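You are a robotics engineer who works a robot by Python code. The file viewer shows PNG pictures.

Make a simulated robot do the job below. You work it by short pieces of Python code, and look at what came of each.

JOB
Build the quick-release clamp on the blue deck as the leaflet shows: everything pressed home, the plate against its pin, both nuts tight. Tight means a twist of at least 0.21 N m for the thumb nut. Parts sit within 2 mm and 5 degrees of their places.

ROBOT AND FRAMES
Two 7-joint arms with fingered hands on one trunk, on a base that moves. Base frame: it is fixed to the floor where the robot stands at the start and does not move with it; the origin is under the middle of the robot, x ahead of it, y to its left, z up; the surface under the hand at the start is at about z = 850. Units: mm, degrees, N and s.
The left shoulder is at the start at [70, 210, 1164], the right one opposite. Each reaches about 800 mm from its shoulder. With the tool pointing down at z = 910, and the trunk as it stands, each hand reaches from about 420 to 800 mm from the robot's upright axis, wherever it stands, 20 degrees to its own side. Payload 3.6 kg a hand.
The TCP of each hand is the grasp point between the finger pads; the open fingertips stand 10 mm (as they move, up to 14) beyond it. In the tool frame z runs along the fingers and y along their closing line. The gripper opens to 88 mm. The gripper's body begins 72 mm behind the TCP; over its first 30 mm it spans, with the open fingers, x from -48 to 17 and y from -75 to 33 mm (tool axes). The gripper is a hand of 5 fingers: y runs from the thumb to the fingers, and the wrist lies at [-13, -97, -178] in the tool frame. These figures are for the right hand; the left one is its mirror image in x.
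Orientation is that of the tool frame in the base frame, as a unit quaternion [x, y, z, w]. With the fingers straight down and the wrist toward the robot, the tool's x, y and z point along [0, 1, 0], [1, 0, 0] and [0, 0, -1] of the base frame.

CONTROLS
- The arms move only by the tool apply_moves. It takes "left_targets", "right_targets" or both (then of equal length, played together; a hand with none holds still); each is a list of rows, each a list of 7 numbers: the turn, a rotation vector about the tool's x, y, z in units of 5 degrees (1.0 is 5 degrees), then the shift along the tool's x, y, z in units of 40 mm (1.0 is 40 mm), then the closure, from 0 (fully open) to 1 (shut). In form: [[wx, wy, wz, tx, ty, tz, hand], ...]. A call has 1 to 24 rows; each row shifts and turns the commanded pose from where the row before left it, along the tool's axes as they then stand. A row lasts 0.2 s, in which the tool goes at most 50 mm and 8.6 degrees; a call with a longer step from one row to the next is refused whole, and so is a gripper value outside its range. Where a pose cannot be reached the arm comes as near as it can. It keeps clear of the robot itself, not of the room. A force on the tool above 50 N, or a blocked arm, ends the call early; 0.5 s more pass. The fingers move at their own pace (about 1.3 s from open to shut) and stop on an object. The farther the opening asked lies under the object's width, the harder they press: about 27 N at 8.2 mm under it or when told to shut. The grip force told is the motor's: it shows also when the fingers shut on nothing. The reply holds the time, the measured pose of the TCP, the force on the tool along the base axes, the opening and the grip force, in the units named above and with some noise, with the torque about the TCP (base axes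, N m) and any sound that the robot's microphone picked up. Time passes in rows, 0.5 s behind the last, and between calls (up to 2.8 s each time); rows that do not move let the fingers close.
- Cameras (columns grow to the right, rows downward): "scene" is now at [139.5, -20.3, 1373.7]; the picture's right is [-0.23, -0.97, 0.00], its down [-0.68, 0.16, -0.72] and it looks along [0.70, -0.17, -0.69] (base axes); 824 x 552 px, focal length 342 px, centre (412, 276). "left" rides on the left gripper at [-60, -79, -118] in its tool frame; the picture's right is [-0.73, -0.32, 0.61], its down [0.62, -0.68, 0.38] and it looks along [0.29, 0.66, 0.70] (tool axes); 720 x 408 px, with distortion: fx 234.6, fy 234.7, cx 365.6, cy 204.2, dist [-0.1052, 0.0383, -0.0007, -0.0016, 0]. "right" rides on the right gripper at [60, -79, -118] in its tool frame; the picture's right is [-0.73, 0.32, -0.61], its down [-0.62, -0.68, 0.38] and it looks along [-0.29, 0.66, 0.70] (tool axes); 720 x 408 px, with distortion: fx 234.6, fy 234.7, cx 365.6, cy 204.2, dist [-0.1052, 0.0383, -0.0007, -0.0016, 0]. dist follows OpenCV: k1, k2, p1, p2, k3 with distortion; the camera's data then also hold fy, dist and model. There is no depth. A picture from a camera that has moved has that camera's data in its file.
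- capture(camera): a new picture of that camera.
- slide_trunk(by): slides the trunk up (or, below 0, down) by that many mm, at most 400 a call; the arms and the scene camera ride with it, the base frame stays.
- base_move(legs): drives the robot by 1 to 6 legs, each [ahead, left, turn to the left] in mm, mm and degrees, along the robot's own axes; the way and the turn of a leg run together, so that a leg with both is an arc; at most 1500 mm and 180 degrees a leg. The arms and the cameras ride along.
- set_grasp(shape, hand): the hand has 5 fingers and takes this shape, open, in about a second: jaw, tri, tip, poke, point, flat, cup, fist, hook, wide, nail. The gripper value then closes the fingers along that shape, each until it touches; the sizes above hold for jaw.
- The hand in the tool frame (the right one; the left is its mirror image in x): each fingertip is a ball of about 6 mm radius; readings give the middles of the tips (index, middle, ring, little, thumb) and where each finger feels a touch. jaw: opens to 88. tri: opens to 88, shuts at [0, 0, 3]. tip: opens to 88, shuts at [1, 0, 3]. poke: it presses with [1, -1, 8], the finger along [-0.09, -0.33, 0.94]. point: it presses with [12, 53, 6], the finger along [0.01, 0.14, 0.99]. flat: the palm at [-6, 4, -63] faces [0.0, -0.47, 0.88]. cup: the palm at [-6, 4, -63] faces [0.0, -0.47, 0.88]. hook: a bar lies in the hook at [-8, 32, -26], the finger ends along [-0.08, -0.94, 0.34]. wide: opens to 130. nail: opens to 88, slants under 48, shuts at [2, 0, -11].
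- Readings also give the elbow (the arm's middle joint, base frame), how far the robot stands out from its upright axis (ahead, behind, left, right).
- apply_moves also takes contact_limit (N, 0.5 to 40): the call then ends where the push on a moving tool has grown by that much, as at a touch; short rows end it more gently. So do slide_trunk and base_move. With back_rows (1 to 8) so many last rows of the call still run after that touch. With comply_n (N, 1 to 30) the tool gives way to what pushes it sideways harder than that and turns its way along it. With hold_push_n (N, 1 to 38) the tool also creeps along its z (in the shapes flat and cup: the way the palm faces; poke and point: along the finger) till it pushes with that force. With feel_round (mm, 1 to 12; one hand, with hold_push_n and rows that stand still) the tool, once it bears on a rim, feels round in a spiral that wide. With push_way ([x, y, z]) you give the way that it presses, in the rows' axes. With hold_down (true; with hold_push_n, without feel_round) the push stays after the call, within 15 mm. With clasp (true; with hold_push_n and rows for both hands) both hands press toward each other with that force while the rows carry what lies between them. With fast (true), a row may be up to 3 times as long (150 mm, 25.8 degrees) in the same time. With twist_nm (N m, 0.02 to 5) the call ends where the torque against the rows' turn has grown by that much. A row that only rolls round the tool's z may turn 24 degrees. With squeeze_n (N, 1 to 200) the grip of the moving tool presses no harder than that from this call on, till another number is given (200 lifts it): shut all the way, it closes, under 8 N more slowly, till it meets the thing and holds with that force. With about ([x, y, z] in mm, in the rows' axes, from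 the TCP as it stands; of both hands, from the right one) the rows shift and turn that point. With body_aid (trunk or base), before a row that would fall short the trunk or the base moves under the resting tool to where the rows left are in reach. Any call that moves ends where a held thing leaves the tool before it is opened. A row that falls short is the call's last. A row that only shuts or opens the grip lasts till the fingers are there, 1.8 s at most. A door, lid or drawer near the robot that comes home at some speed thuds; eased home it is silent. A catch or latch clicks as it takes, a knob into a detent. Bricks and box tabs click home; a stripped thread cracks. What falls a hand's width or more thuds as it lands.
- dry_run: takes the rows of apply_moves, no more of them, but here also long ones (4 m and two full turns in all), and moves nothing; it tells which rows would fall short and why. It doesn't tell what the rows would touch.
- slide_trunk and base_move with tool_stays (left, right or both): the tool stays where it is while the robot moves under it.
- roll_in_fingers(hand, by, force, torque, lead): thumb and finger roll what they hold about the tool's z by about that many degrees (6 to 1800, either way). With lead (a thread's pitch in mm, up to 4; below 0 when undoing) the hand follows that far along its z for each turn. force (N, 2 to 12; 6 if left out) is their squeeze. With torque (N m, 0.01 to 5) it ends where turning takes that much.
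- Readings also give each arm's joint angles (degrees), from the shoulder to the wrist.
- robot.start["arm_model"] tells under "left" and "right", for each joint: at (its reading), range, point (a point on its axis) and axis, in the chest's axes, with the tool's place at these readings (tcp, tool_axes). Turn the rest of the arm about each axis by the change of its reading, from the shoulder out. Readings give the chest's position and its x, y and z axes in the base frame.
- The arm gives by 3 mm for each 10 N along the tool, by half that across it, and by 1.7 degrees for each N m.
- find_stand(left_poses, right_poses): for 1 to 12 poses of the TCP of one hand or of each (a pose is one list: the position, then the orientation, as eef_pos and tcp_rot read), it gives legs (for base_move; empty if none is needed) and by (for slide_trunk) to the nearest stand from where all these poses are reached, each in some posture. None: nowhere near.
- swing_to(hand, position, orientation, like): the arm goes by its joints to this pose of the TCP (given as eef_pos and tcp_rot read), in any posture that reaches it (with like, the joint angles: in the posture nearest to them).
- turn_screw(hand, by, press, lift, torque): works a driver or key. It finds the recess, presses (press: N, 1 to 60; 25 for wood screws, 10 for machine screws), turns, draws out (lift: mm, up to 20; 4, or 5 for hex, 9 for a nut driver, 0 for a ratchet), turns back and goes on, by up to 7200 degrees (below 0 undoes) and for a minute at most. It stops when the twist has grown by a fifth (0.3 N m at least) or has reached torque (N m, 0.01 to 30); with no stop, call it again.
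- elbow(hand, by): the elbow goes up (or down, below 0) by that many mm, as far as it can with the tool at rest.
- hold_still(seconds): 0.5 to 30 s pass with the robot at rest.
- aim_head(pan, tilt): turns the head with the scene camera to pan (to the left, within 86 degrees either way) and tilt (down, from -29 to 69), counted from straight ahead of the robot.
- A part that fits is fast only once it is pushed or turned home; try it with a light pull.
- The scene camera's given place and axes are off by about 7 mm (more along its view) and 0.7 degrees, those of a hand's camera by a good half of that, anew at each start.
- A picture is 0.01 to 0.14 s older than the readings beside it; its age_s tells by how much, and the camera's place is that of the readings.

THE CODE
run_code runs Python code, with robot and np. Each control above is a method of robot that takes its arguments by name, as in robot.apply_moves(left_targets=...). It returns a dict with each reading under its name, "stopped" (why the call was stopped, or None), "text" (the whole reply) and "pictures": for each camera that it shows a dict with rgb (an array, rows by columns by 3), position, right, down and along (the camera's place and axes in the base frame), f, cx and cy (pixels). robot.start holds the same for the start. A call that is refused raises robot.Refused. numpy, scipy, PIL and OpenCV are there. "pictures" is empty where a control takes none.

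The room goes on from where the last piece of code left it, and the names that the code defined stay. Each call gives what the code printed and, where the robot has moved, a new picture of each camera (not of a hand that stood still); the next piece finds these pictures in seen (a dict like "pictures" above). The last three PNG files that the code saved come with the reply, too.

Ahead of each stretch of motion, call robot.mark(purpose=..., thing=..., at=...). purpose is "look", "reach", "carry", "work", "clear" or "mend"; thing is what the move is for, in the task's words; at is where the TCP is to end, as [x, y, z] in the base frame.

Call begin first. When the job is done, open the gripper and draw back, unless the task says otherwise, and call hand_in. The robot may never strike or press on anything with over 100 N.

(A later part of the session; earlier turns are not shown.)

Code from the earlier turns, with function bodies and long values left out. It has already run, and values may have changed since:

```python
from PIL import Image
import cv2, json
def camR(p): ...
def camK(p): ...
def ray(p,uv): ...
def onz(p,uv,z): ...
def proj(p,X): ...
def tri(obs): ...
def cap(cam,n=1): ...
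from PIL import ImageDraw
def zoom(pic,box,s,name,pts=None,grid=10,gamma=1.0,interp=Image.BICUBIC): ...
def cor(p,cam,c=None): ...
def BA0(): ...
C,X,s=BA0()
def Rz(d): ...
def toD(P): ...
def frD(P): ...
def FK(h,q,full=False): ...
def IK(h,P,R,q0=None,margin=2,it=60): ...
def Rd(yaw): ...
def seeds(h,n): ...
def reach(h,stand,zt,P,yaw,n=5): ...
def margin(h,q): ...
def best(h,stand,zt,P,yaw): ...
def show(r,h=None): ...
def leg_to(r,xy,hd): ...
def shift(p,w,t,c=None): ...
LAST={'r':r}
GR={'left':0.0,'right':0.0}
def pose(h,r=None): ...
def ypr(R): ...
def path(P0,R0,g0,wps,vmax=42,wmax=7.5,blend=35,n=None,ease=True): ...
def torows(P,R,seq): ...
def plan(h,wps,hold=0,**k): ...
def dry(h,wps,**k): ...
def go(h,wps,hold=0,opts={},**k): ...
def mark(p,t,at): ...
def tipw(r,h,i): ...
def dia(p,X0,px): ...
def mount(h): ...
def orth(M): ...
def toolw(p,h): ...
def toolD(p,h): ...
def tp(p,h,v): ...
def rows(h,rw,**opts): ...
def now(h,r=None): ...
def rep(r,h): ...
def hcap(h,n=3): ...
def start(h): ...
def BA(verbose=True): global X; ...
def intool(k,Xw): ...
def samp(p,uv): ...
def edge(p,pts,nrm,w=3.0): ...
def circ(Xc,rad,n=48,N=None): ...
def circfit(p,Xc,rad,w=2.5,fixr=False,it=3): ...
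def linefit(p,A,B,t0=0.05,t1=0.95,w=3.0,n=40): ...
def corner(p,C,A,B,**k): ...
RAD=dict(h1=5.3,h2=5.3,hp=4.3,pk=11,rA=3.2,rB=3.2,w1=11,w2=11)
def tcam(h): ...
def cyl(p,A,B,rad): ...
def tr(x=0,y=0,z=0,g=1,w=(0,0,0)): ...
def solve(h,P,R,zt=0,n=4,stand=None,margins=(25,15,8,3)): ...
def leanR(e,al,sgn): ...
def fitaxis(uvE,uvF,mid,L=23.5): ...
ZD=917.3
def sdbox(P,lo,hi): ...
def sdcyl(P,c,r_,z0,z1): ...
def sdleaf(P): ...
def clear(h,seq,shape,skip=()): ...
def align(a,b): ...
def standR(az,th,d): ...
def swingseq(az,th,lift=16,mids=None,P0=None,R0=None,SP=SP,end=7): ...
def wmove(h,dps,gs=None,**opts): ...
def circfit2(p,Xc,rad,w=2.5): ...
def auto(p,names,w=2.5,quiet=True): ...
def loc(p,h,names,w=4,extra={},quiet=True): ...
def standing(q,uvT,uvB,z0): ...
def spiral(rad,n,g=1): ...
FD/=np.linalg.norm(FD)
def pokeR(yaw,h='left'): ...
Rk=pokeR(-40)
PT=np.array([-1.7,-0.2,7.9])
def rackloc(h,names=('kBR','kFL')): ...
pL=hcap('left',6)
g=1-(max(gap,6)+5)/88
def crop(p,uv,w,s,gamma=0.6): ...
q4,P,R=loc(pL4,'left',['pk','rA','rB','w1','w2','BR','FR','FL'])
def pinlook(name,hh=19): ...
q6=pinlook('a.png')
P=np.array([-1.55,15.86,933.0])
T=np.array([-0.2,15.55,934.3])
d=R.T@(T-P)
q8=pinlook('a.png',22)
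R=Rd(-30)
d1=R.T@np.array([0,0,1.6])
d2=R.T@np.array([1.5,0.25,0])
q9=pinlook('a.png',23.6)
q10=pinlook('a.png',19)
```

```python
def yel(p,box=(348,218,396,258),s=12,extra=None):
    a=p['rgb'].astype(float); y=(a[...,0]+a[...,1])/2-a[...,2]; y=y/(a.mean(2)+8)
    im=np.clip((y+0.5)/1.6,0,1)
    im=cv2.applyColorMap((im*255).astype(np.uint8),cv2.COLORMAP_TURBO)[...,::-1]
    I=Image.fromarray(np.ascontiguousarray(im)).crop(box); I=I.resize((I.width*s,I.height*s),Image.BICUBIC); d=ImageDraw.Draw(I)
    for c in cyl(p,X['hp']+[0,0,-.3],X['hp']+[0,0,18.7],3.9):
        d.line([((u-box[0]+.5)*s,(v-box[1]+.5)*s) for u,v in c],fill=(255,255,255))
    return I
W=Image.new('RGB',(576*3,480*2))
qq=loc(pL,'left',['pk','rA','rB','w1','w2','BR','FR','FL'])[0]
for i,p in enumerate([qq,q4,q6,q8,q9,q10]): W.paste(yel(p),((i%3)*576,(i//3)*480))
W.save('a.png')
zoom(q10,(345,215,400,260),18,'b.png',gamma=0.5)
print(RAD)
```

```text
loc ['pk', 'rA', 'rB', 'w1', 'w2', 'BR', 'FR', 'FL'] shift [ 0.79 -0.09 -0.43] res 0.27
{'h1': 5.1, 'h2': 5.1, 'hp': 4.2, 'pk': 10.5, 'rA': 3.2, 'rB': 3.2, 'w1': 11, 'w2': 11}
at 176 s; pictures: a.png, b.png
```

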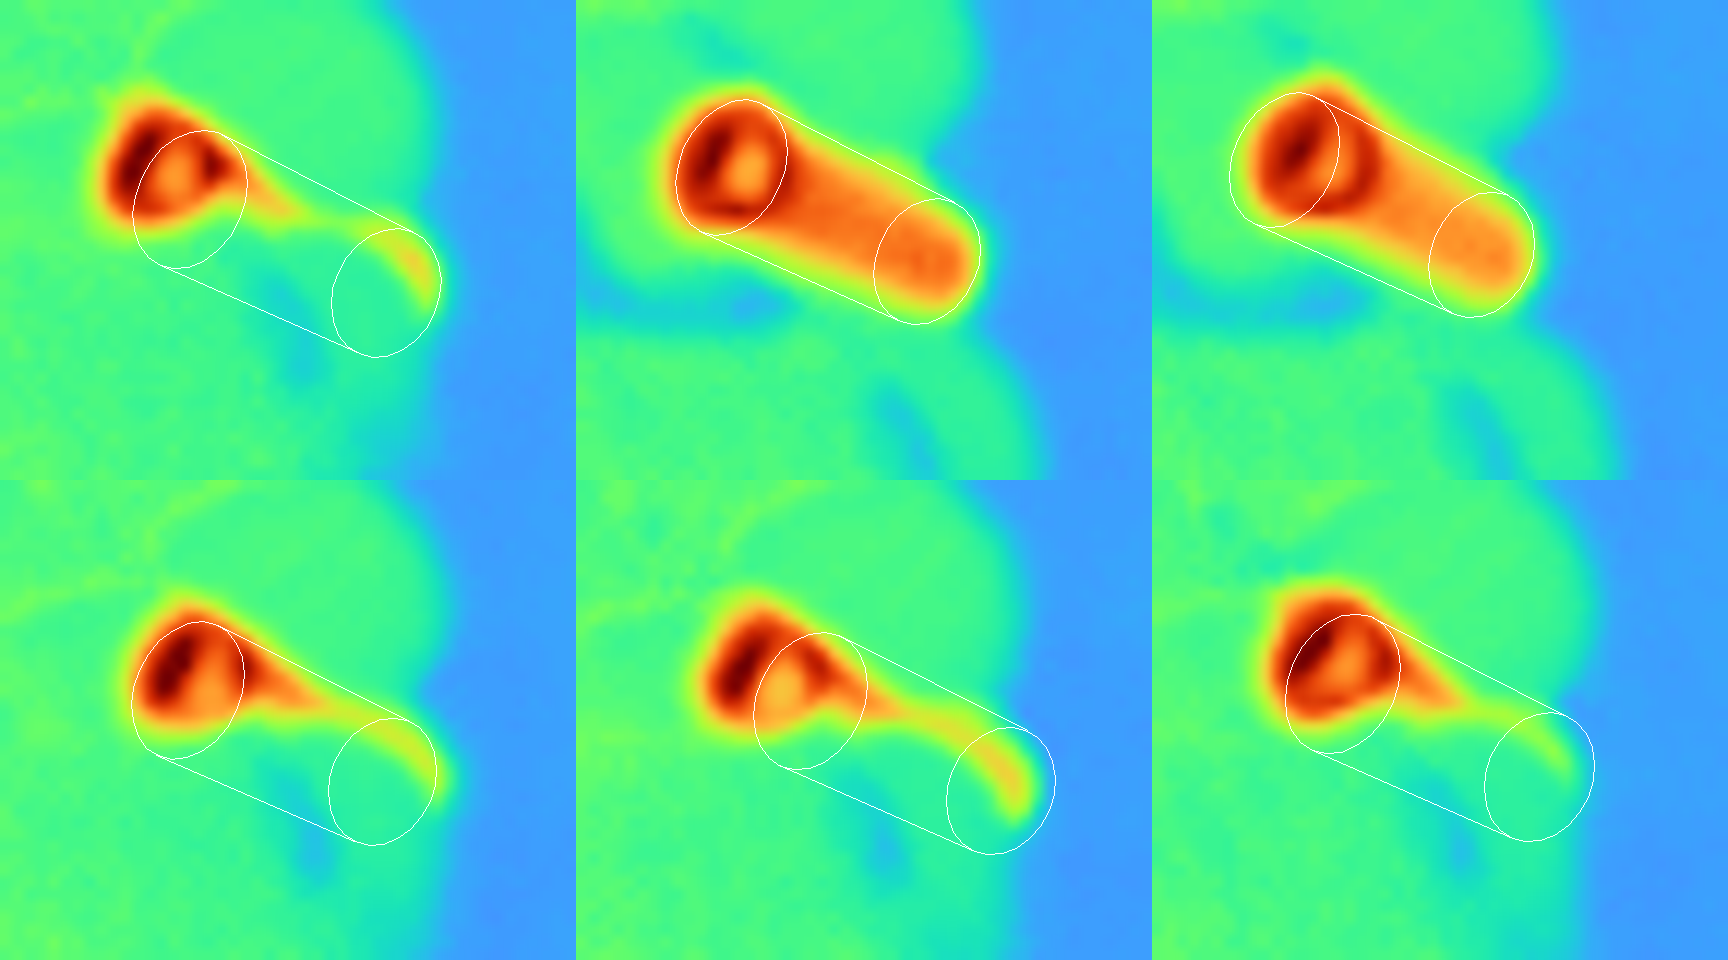

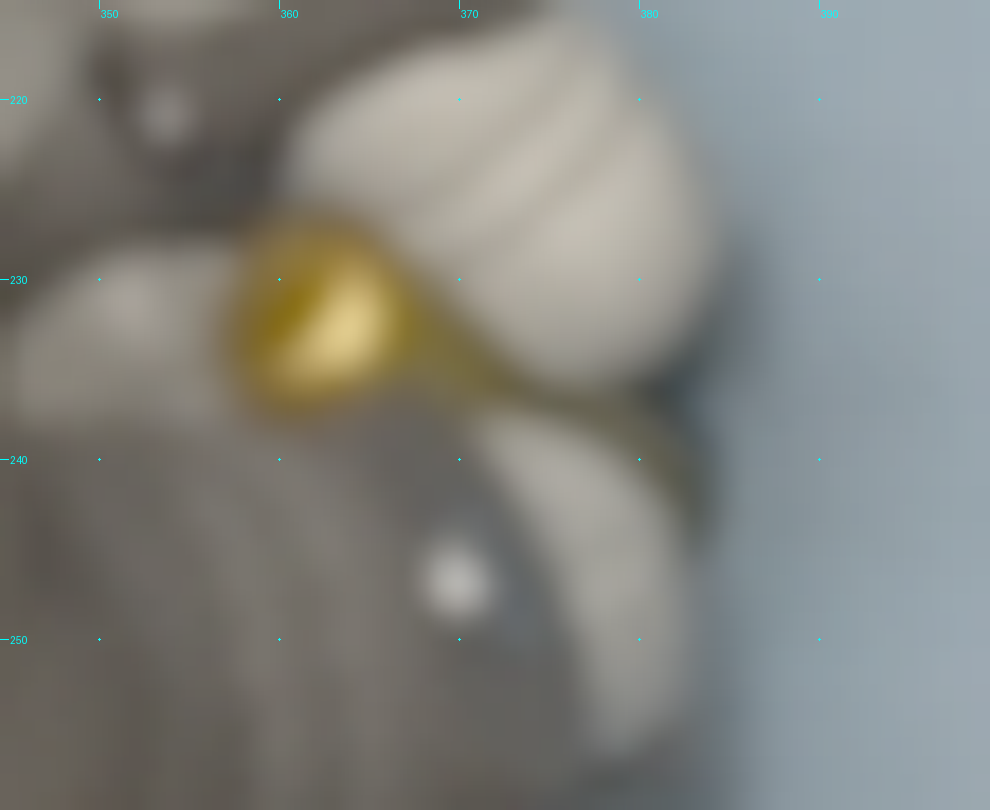

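```python
r=rows('left',[tr(z=-0.7,g=g),tr(g=g),tr(g=g)])
q11=pinlook('a.png',19)
W=Image.new('RGB',(576*2,480))
for i,p in enumerate([q4,q11]): W.paste(yel(p),(i*576,0))
W.save('b.png')
```

```text
[left] t=177.8 P [  1.27  16.18 932.6 ] ypr [-29.98   0.19  -0.16] (± [ 0.32 -0.76  1.  ] ) F [ 0.26  0.43 -0.4 ] T [ 0.01 -0.01  0.01] gap 11.5 gf 0.2 q [ 101   38 -114  136   45  -70   94] tips [-7.3, 11.2, 4.9] [-0.1, -12.5, 1.5]
   left_mean force : [0.34, 0.07, 0.07]
   right_mean force : [-0.12, 0.04, 0.2]
   left joints allow a turn about the tool's z of : [50.0, -120.0]
loc ['pk', 'rA', 'rB', 'w1', 'w2', 'BR', 'FR', 'FL'] shift [-0.04 -0.09 -0.31] res 0.16
[  1.28  16.06 932.33] [-30.04   0.2   -0.17]
at 178 s; pictures: scene, left, a.png, b.png
```

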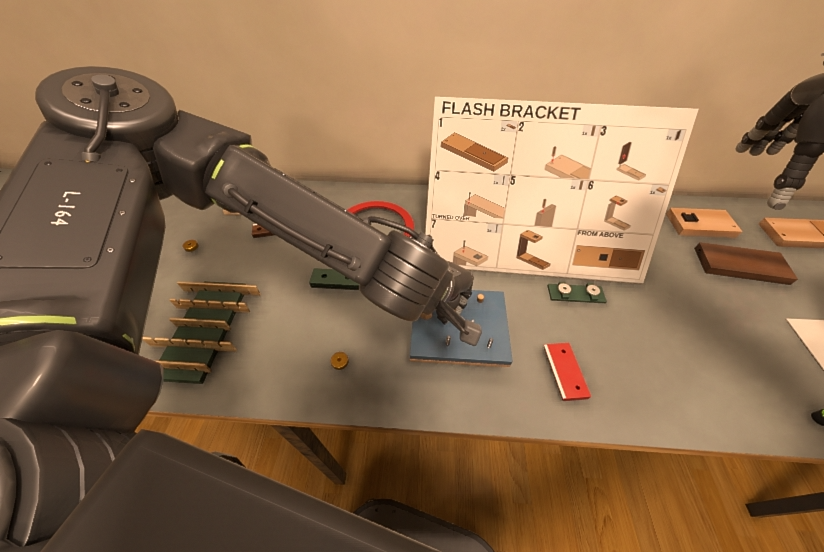

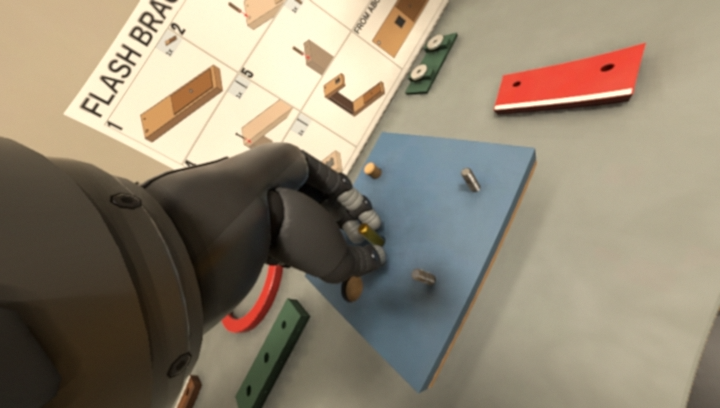

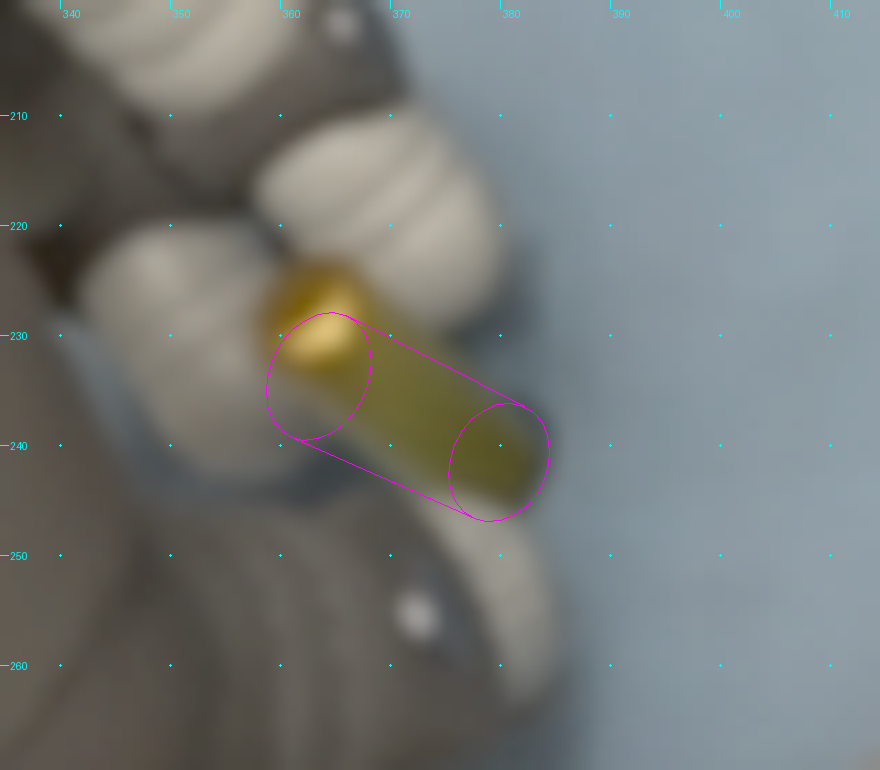

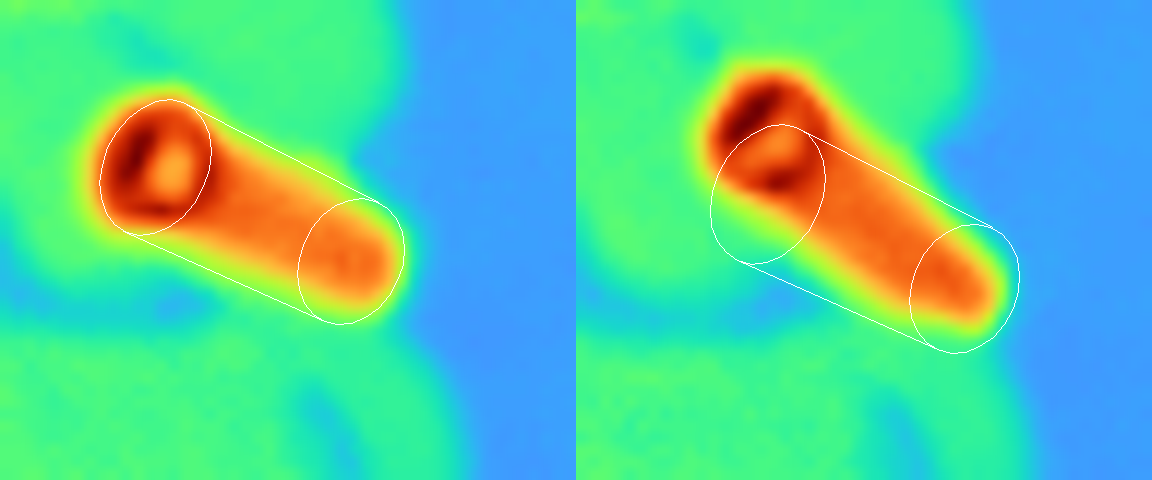

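```python
P=np.array([1.28,16.06,932.33]); R=Rd(-30)
T=np.array([1.3,13.9,934.0]); d=R.T@(T-P)
mark('mend','brass pin',T)
r=rows('left',[tr(*d,g=g),tr(g=1)],squeeze_n=4.5)
q12=pinlook('a.png',19)
r=rows('left',[tr(*(R.T@[0,-0.7,0]))]*2)
q13=pinlook('b.png',19)
W=Image.new('RGB',(576*2,480))
for i,p in enumerate([q12,q13]): W.paste(yel(p),(i*576,0))
W.save('c.png')
```

```text
[left] t=179.4 P [  1.69  13.77 933.63] ypr [-30.02   0.2   -0.11] (± [-0.53 -0.77  1.47] ) F [-0.5  -0.63  0.1 ] T [-0.    0.03 -0.01] gap 1.0 gf 2.9 q [ 101   38 -113  136   45  -71   94] tips [-7.2, 6.3, 3.8] [-0.5, -8.3, 2.1]
   left_touch : [[-4.0, 3.2, 3.3], [3.1, 3.5, 3.1], None, None, [-0.2, -1.8, 3.6]]
   left joints allow a turn about the tool's z of : [50.0, -120.0]
loc ['pk', 'rA', 'rB', 'w1', 'w2', 'BR', 'FR', 'FL'] shift [-0.52  0.21  0.35] res 0.19
[  1.21  13.94 934.01] [-30.06   0.2   -0.14]
[left] t=180.2 P [  1.78  13.1  934.63] ypr [-30.03   0.17  -0.01] (± [ 0.28 -0.72  0.87] ) F [ 0.67 -0.59  0.3 ] T [ 0.02 -0.01  0.  ] gap 1.5 gf 2.8 q [ 101   38 -113  135   45  -71   94] tips [-7.2, 6.3, 3.8] [-0.5, -8.3, 2.1]
   left_touch : [[-3.7, 2.3, 2.6], [3.3, 2.8, 2.5], None, None, [0.3, -2.8, 2.3]]
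   left joints allow a turn about the tool's z of : [50.0, -120.0]
loc ['pk', 'rA', 'rB', 'w1', 'w2', 'BR', 'FR', 'FL'] shift [-0.6  -0.74 -0.85] res 0.19
[  1.12  12.27 933.72] [-30.06   0.18  -0.05]
at 180 s; pictures: scene, left, a.png, b.png, c.png
```

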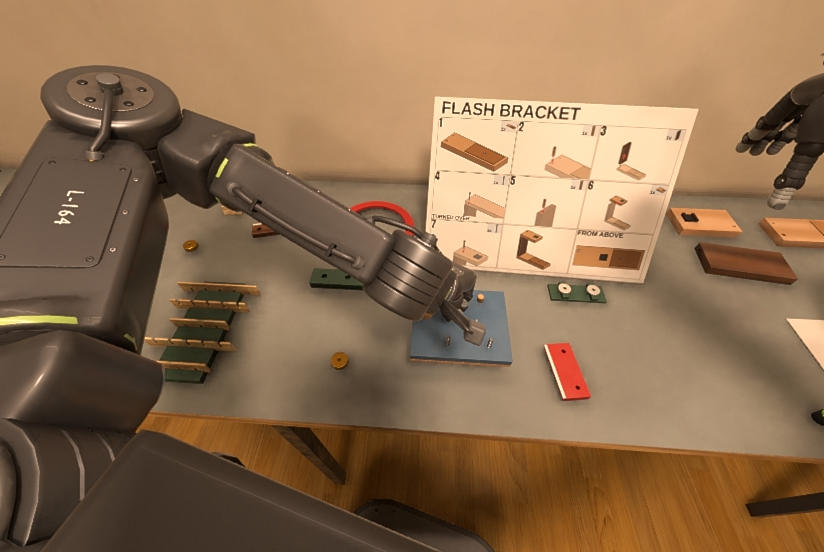

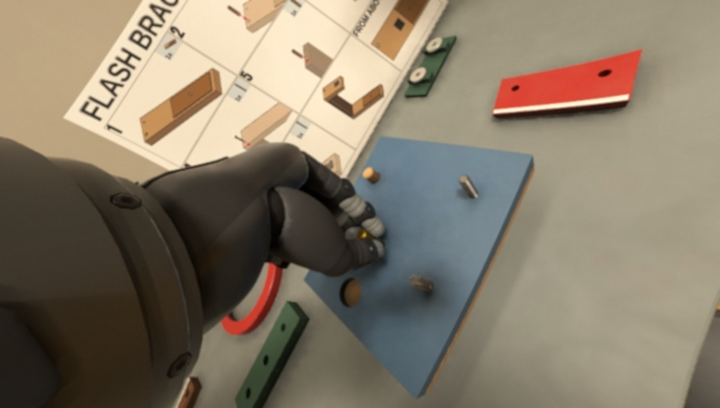

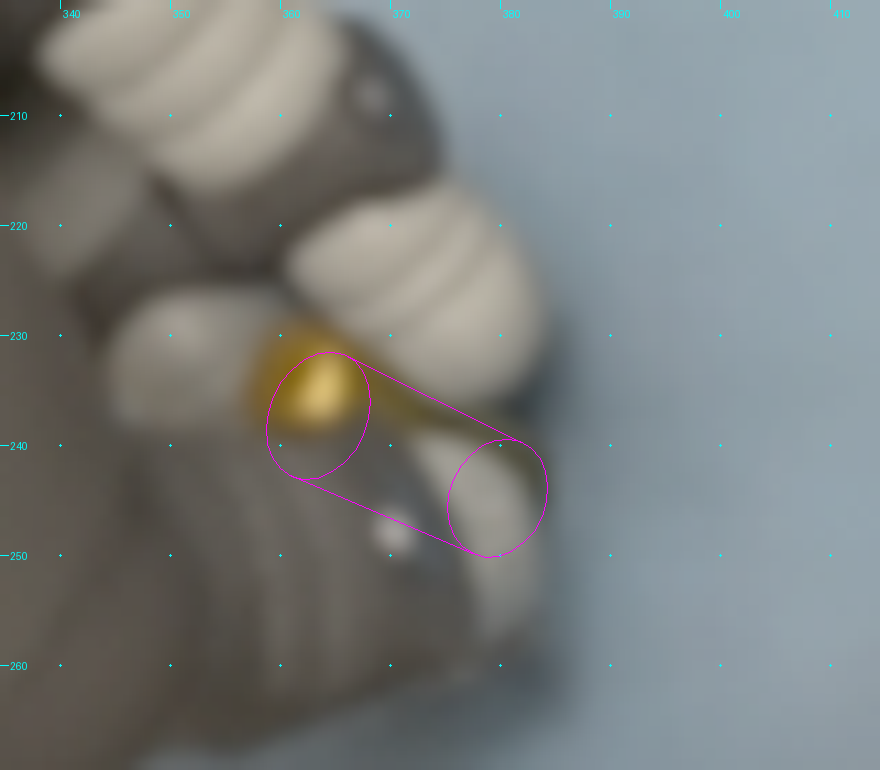

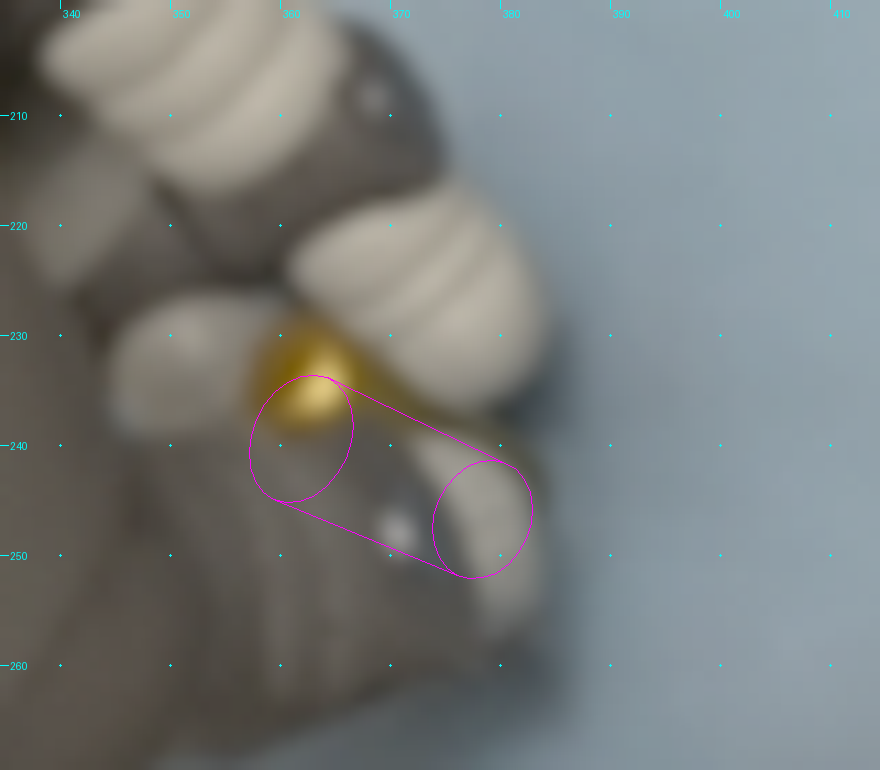

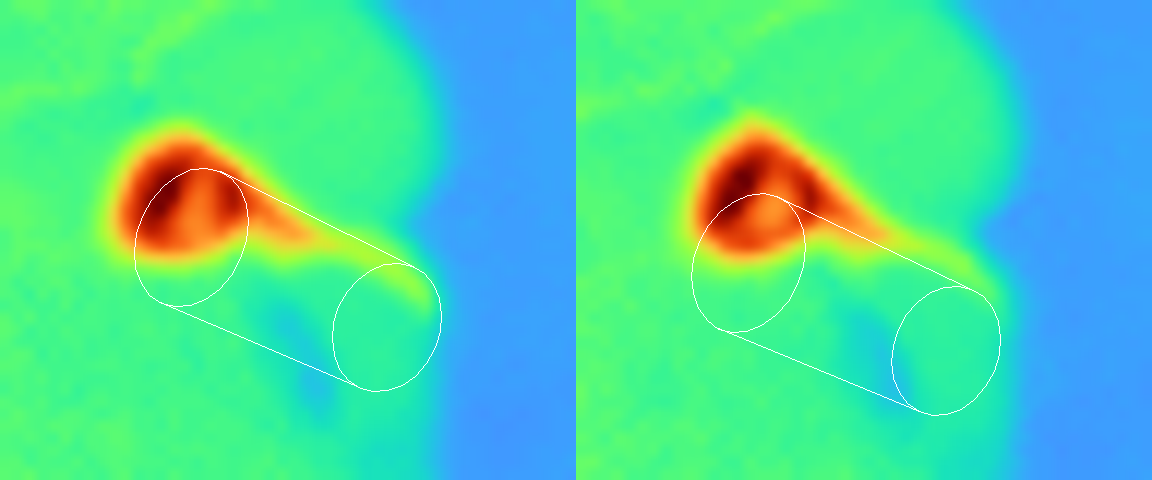

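```python
R=Rd(-30)
r=rows('left',[tr(*(R.T@[0,0.55,-0.3]))]*3+[tr(*(R.T@[0,0.45,-0.7]))]*3+[tr(),tr()])
q14=pinlook('a.png',19)
yel(q14).save('b.png')
```

```text
[left] t=182.0 P [  1.39  14.52 932.65] ypr [-29.97   0.17  -0.06] (± [-0.22  0.09  0.15] ) F [1.24 0.39 3.3 ] T [ 0.02 -0.02  0.01] gap 0.4 gf 4.4 q [ 101   38 -113  136   45  -71   94] tips [-8.3, 4.9, 3.8] [0.1, -6.4, 2.4]
   left_mean force : [0.36, -0.5, 2.68]
   left_touch : [[-3.8, 4.4, 3.9], [3.2, 2.8, 2.6], None, None, [-0.4, -1.8, 2.5]]
   right_mean force : [0.11, 0.16, -0.11]
   left joints allow a turn about the tool's z of : [50.0, -120.0]
loc ['pk', 'rA', 'rB', 'w1', 'w2', 'BR', 'FR', 'FL'] shift [-0.51  0.38 -0.57] res 0.20
[  0.87  14.77 932.06] [-30.04   0.17  -0.09]
at 182 s; pictures: scene, a.png, b.png
```

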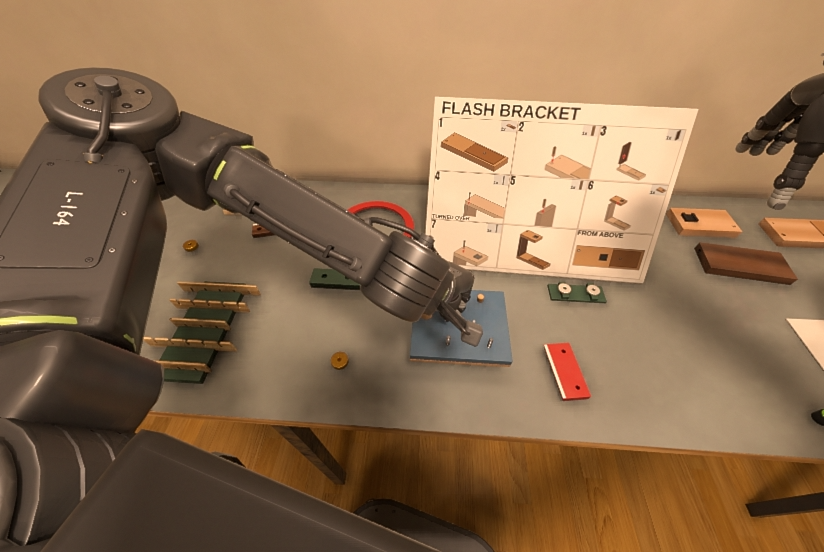

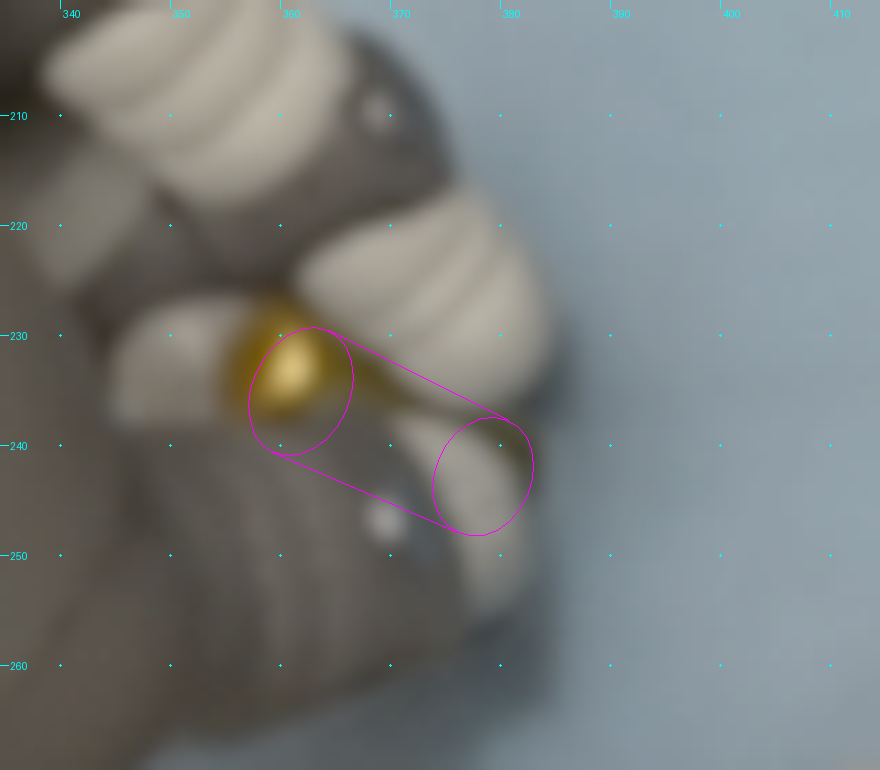

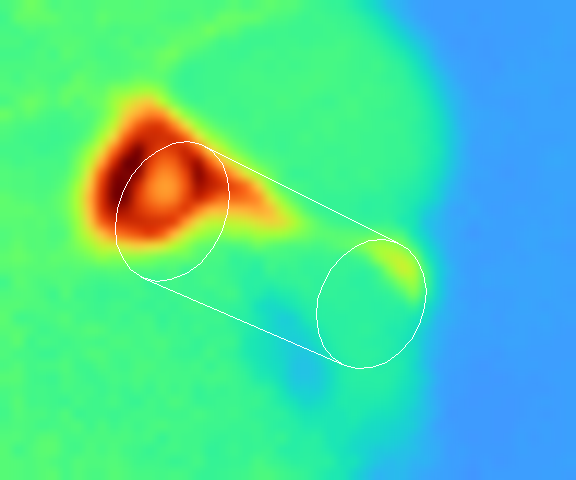

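```python
R=Rd(-30)
r=rows('left',[tr(z=-0.9)])
pts=[np.zeros(2),np.array([0.6,0.15]),np.array([1.2,0.3])]
for k in range(1,19):
    a=k*2*np.pi/9; rad=min(0.25+0.05*k,1.0); pts.append(np.array([1.2,0.3])+rad*np.array([np.cos(a),np.sin(a)]))
pts.append(np.array([0.8,0.4]))
rw=[tr(*(R.T@np.r_[pts[i+1]-pts[i],0])) for i in range(len(pts)-1)]+[tr()]*2
r=rows('left',rw,hold_push_n=1)
q15=pinlook('a.png',19)
yel(q15).save('b.png')
```

```text
[left] t=182.5 P [  1.18  14.96 932.87] ypr [-30.04   0.21  -0.05] (± [ 0.45 -0.17  0.03] ) F [ 0.13 -0.06  2.5 ] T [-0.01  0.03  0.04] gap 0.3 gf 5.3 q [ 101   38 -113  136   45  -70   94] tips [-7.1, 5.4, 3.3] [0.1, -6.4, 2.4]
   left_touch : [[-4.2, 4.4, 3.7], [3.3, 2.9, 2.7], None, None, [-0.2, -1.3, 2.7]]
   left joints allow a turn about the tool's z of : [50.0, -120.0]
[left] t=187.2 P [  1.89  15.36 931.52] ypr [-29.94   0.21  -0.07] (± [0.37 0.01 0.68] ) F [ 0.58 -0.09  0.1 ] T [-0.04 -0.01  0.02] gap 0.2 gf 3.2 q [ 100   38 -113  136   45  -71   94] tips [-7.1, 5.4, 3.3] [0.3, -7.6, 2.1]
   left_mean force : [-0.03, -0.74, 0.23]
   left_touch : [[-3.8, 2.7, 4.3], [2.2, 3.5, 3.4], None, None, [0.3, -2.1, 1.7]]
   right_mean force : [-0.27, -0.08, -0.38]
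   left joints allow a turn about the tool's z of : [50.0, -120.0]
skip w2 0.3093143929030798 11.707357108546358
loc ['pk', 'rA', 'rB', 'w1', 'BR', 'FR', 'FL'] shift [ 0.09 -0.12 -0.33] res 0.20
[  2.    15.06 931.19] [-30.02   0.18  -0.1 ]
at 187 s; pictures: scene, a.png, b.png
```

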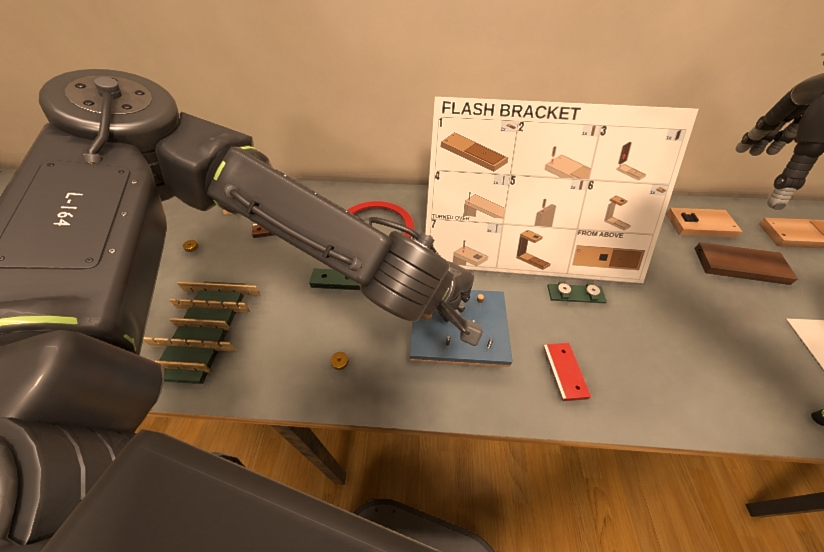

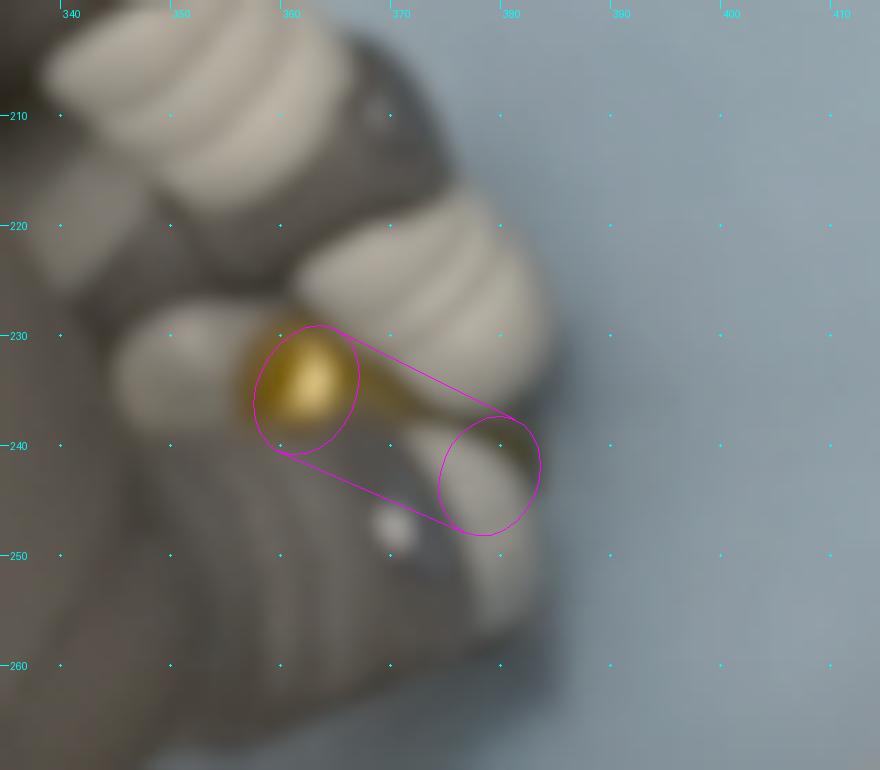

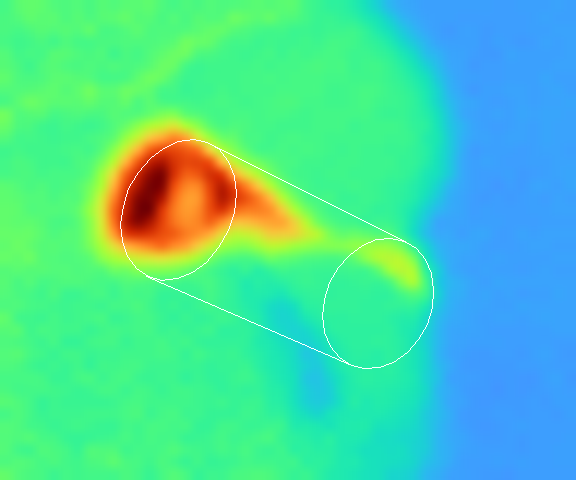

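```python
r=rows('left',[tr(*(R.T@[-0.8,0.4,-0.7])),tr(z=0.3),tr(z=-0.5,g=g),tr(g=g),tr(g=g)])
q16=pinlook('a.png',19)
yel(q16).save('b.png')
```

```text
[left] t=188.9 P [  0.96  15.93 930.78] ypr [-29.98   0.24  -0.08] (± [ 0.56 -0.86 -0.38] ) F [ 0.11 -0.28  0.2 ] T [-0.01 -0.01  0.01] gap 12.3 gf 0.1 q [ 100   38 -113  136   45  -71   94] tips [-7.4, 11.1, 3.6] [0.5, -12.0, 1.9]
   left_mean force : [-0.09, -0.18, 0.02]
   right_mean force : [0.1, -0.28, -0.05]
   left joints allow a turn about the tool's z of : [50.0, -120.0]
loc ['pk', 'rA', 'rB', 'w1', 'w2', 'BR', 'FR', 'FL'] shift [-0.07  0.18 -0.12] res 0.16
[  0.92  15.99 930.68] [-30.04   0.21  -0.12]
at 189 s; pictures: scene, left, a.png, b.png
```

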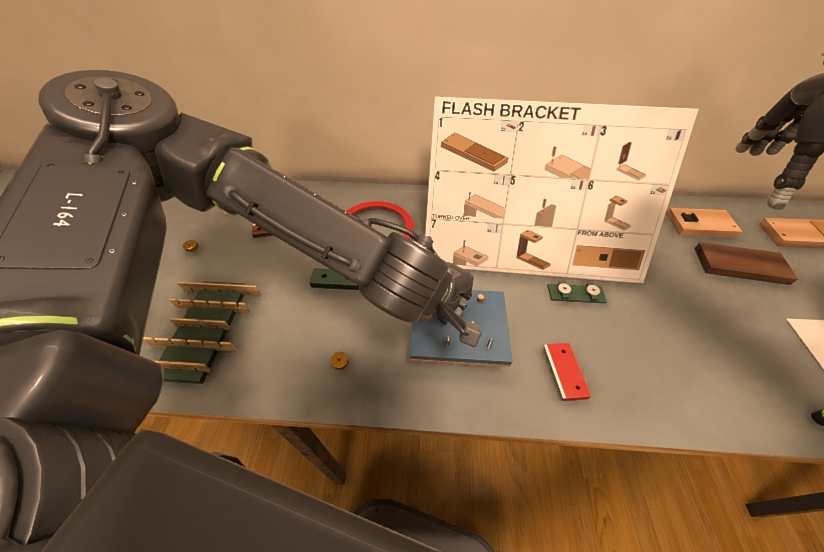

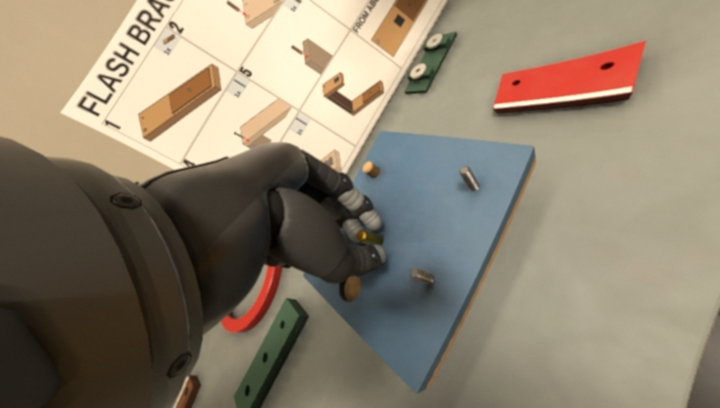

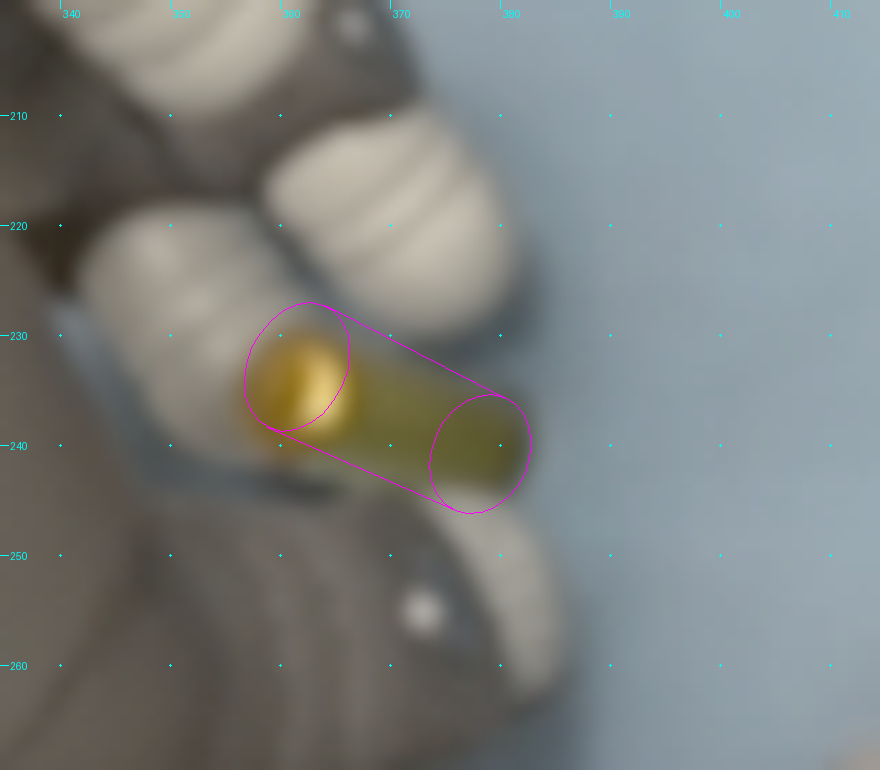

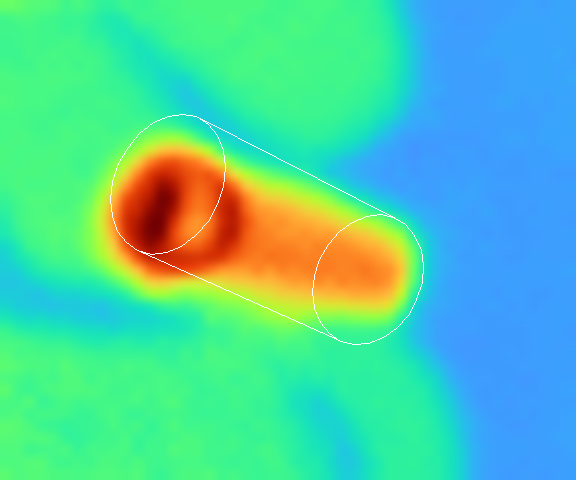

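```python
print(ypr(Rk),PT,FD)
HPD=toD(X['hp'])
Rk=pokeR(-32)
Ptop=np.array([HPD[0],HPD[1]+1.3,ZD+19])
Tk=Ptop+[0,0,16]-Rk@PT
print(Tk, solve('left',Tk,Rk)[0])
mark('reach','brass pin',Tk)
r=go('left',[([0.9,16,944],None,0.8),(Tk,Rk,0.7)],blend=8)
r=robot.set_grasp(shape='poke',hand='left'); GR['left']=0; rep(r,'left'); print(r['left_fingertips'])
```

```text
[-39.07 -19.26  -5.47] [-1.7 -0.2  7.9] [ 0.09 -0.33  0.94]
[  2.06  18.63 959.64] -1
[left] t=190.3 P [  3.79  17.14 955.6 ] ypr [-31.11 -15.29  -4.2 ] (± [0.29 0.15 1.4 ] ) F [ 0.22 -0.02 -0.1 ] T [ 0.01 -0.02 -0.03] gap 27.0 gf 0.2 q [  96   46 -113  144   22  -72  100] tips [-8.1, 19.0, 2.8] [0.3, -20.2, 1.7]
   left joints allow a turn about the tool's z of : [60.0, -10.0]
[left] t=191.9 P [  3.54  16.88 956.1 ] ypr [-31.13 -15.3   -4.22] (± [0.3  0.21 1.4 ] ) F [0.22 0.52 0.5 ] T [ 0.04 -0.    0.01] gap 0.0 gf 0.0 q [  97   46 -114  144   22  -72  100] tips [-0.9, 2.7, 2.4] [-9.7, 1.3, -30.0]
[[-0.9, 2.7, 2.4], [7.9, -2.0, -34.7], [21.6, -5.8, -41.4], [32.1, -6.6, -45.6], [-9.7, 1.3, -30.0]]
at 192 s; pictures: scene, left
```

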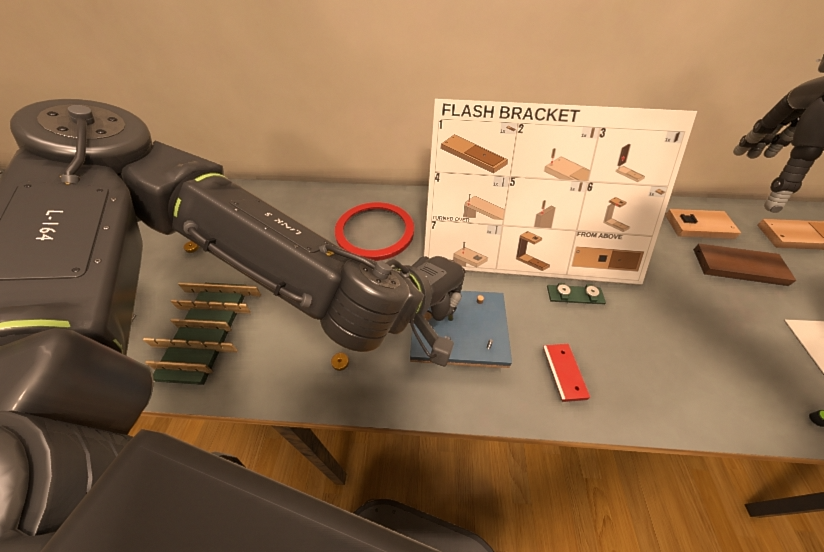

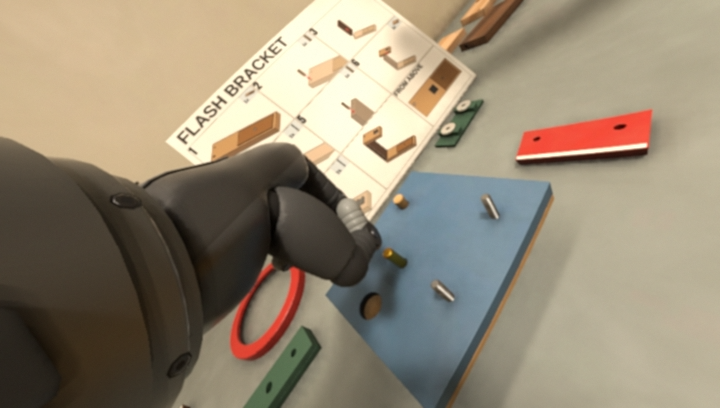

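```python
print(LAST['r']['text'][-600:])
for yaw in [-60,-50,-40,-30,-20,-10,0,15]:
    out=[]
    for dz in (10,0,-20):
        Rk_=pokeR(yaw); m,qq_,d=solve('left',Ptop+[0,0,dz]-Rk_@PT,Rk_); out.append((m,None if qq_ is None else np.round(qq_).astype(int).tolist(),round(d)))
    print(yaw,out)
print([ (j['range']) for j in robot.start['arm_model']['left']['joints']] if 'joints' in robot.start['arm_model']['left'] else robot.start['arm_model']['left'].keys())
p=hcap('left',6); q17,P,R=loc(p,'left',['pk','rA','rB','w1','w2','BR','FR','FL']); print(P,ypr(R),p['tips'][0])
uv=proj(q17,X['hp'])[0]
zoom(q17,(uv[0]-50,uv[1]-50,uv[0]+20,uv[1]+20),12,'a.png',gamma=0.6,pts=cyl(q17,X['hp']+[0,0,-.3],X['hp']+[0,0,18.7],3.9))
```

```text
t_torque: [0.01, 0.0, 0.02]
right_finger_gap: 87.7
right_grasp_force: 0.1
right_shape: jaw
right_fingertips: [[5.0, 48.7, 1.7], [-8.7, 50.3, 3.0], [-23.4, 50.2, 0.0], [-35.5, 48.2, -15.6], [0.1, -49.8, 1.6]]
right_joint angles: [121.8, 54.1, -97.0, 107.8, 83.6, -80.3, 54.4]
right_elbow: [399.0, -230.7, 1274.2]
trunk travel left (down, up): [-703.0, 237.0]
robot x, y, heading: [464.0, 272.6, -36.3]
stands out: [592.0, 267.0, 482.0, 510.0]
chest position: [463.0, 268.7, 1170.5]
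chest axes: [[0.8071, -0.5905, -0.0026], [0.5905, 0.8071, 0.0003], [0.0019, -0.0017, 1.0]]
head pan, tilt: [18.0, 50.0]
-60 [(3, [103, 57, -123, 137, 22, -30, 76], 272), (3, [101, 57, -123, 137, 19, -30, 78], 275), (8, [97, 57, -123, 135, 13, -30, 80], 282)]
-50 [(-1, None, 253), (3, [97, 56, -119, 141, 14, -44, 87], 257), (3, [94, 55, -121, 139, 9, -44, 90], 264)]
-40 [(-1, None, 240), (-1, None, 244), (-1, None, 251)]
-30 [(-1, None, 234), (-1, None, 237), (-1, None, 245)]
-20 [(-1, None, 234), (-1, None, 238), (-1, None, 246)]
-10 [(-1, None, 243), (-1, None, 246), (3, [-13, -18, -26, 141, -32, -76, 7], 254)]
0 [(3, [132, -4, -141, 140, 49, -76, 169], 257), (3, [129, -4, -142, 140, 47, -78, 169], 261), (3, [-13, -20, -31, 138, -46, -76, 18], 268)]
15 [(-1, None, 288), (-1, None, 291), (-1, None, 298)]
dict_keys(['at', 'range', 'point', 'axis', 'slides', 'tcp', 'tool_axes'])
loc ['pk', 'rA', 'rB', 'w1', 'w2', 'BR', 'FR'] shift [ 0.41 -0.06  0.03] res 0.18
[  3.97  16.8  956.17] [-31.11 -15.34  -4.23] [-0.9  2.7  2.4]
at 192 s; pictures: a.png
```

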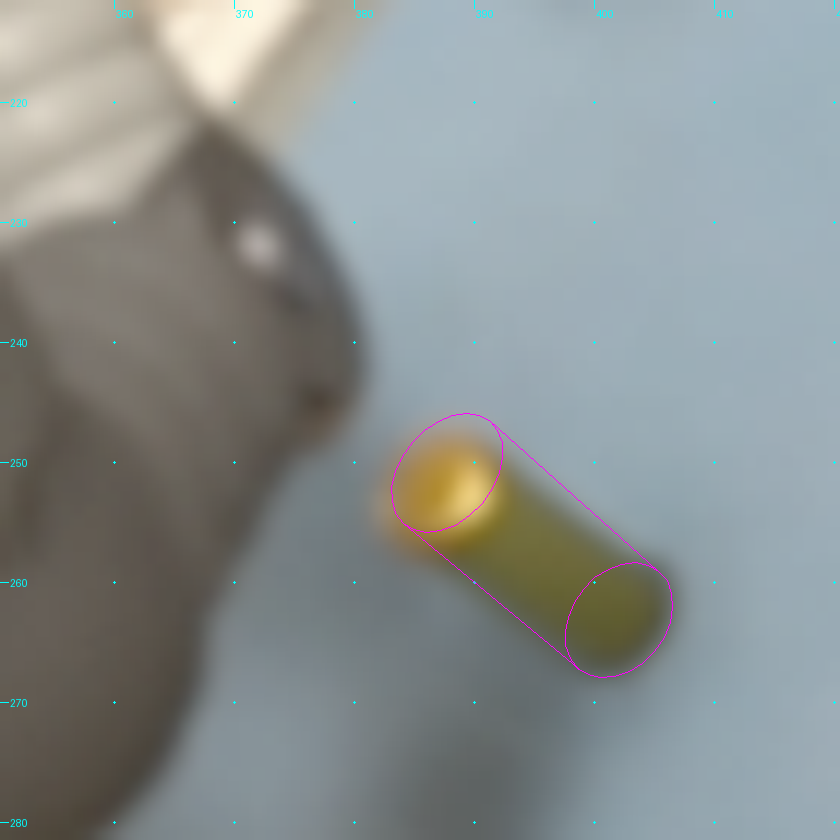

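```python
Rk=pokeR(-58)
Ptop=np.array([HPD[0],HPD[1]+1.6,ZD+19])
Tk=Ptop+[0,0,9]-Rk@PT
d=dry('left',[(Tk,Rk,0)])
mark('reach','brass pin',Tk)
r=go('left',[(Tk,Rk,0)]); print(Tk,ypr(Rk),r['left_fingertips'][0], toD(r['left_elbow']))
p=hcap('left',6); q18,P,R=loc(p,'left',['pk','rA','rB','BR','FR','FL']); print(P,ypr(R),'tip centre',P+R@p['tips'][0],'PT',P+R@PT)
uv=proj(q18,X['hp'])[0]
zoom(q18,(uv[0]-50,uv[1]-50,uv[0]+20,uv[1]+20),12,'a.png',gamma=0.6,pts=cyl(q18,X['hp']+[0,0,-.3],X['hp']+[0,0,18.7],3.9))
```

```text
5 rows
every row is in reach
left fingertips at the last pose, as now bent (base frame): [[835.0, 75.0, 950.0], [844.0, 96.0, 985.0], [857.0, 103.0, 988.0], [868.0, 107.0, 991.0], [827.0, 88.0, 982.0]]
[left] t=193.5 P [  4.14  18.09 952.07] ypr [-57.1  -19.6   -5.42] (± [-0.58 -0.04  0.43] ) F [-0.33 -0.24  0.5 ] T [-0.03  0.01  0.03] gap 0.0 gf 0.1 q [ 100   58 -120  138   19  -33   78] tips [-2.1, 0.3, 3.1] [-4.9, -1.5, -33.5]
   left joints allow a turn about the tool's z of : [320.0, -90.0]
[  3.59  18.92 952.64] [-57.07 -19.26  -5.47] [-2.1, 0.3, 3.1] [ -57.89  436.31 1183.7 ]
loc ['pk', 'rA', 'rB', 'BR', 'FR', 'FL'] shift [ 0.24  0.94 -0.44] res 0.49
[  4.27  18.91 951.6 ] [-57.13 -19.62  -5.45] tip centre [  2.94  16.57 948.98] PT [  3.52  15.57 944.28]
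at 193 s; pictures: scene, left, a.png
```

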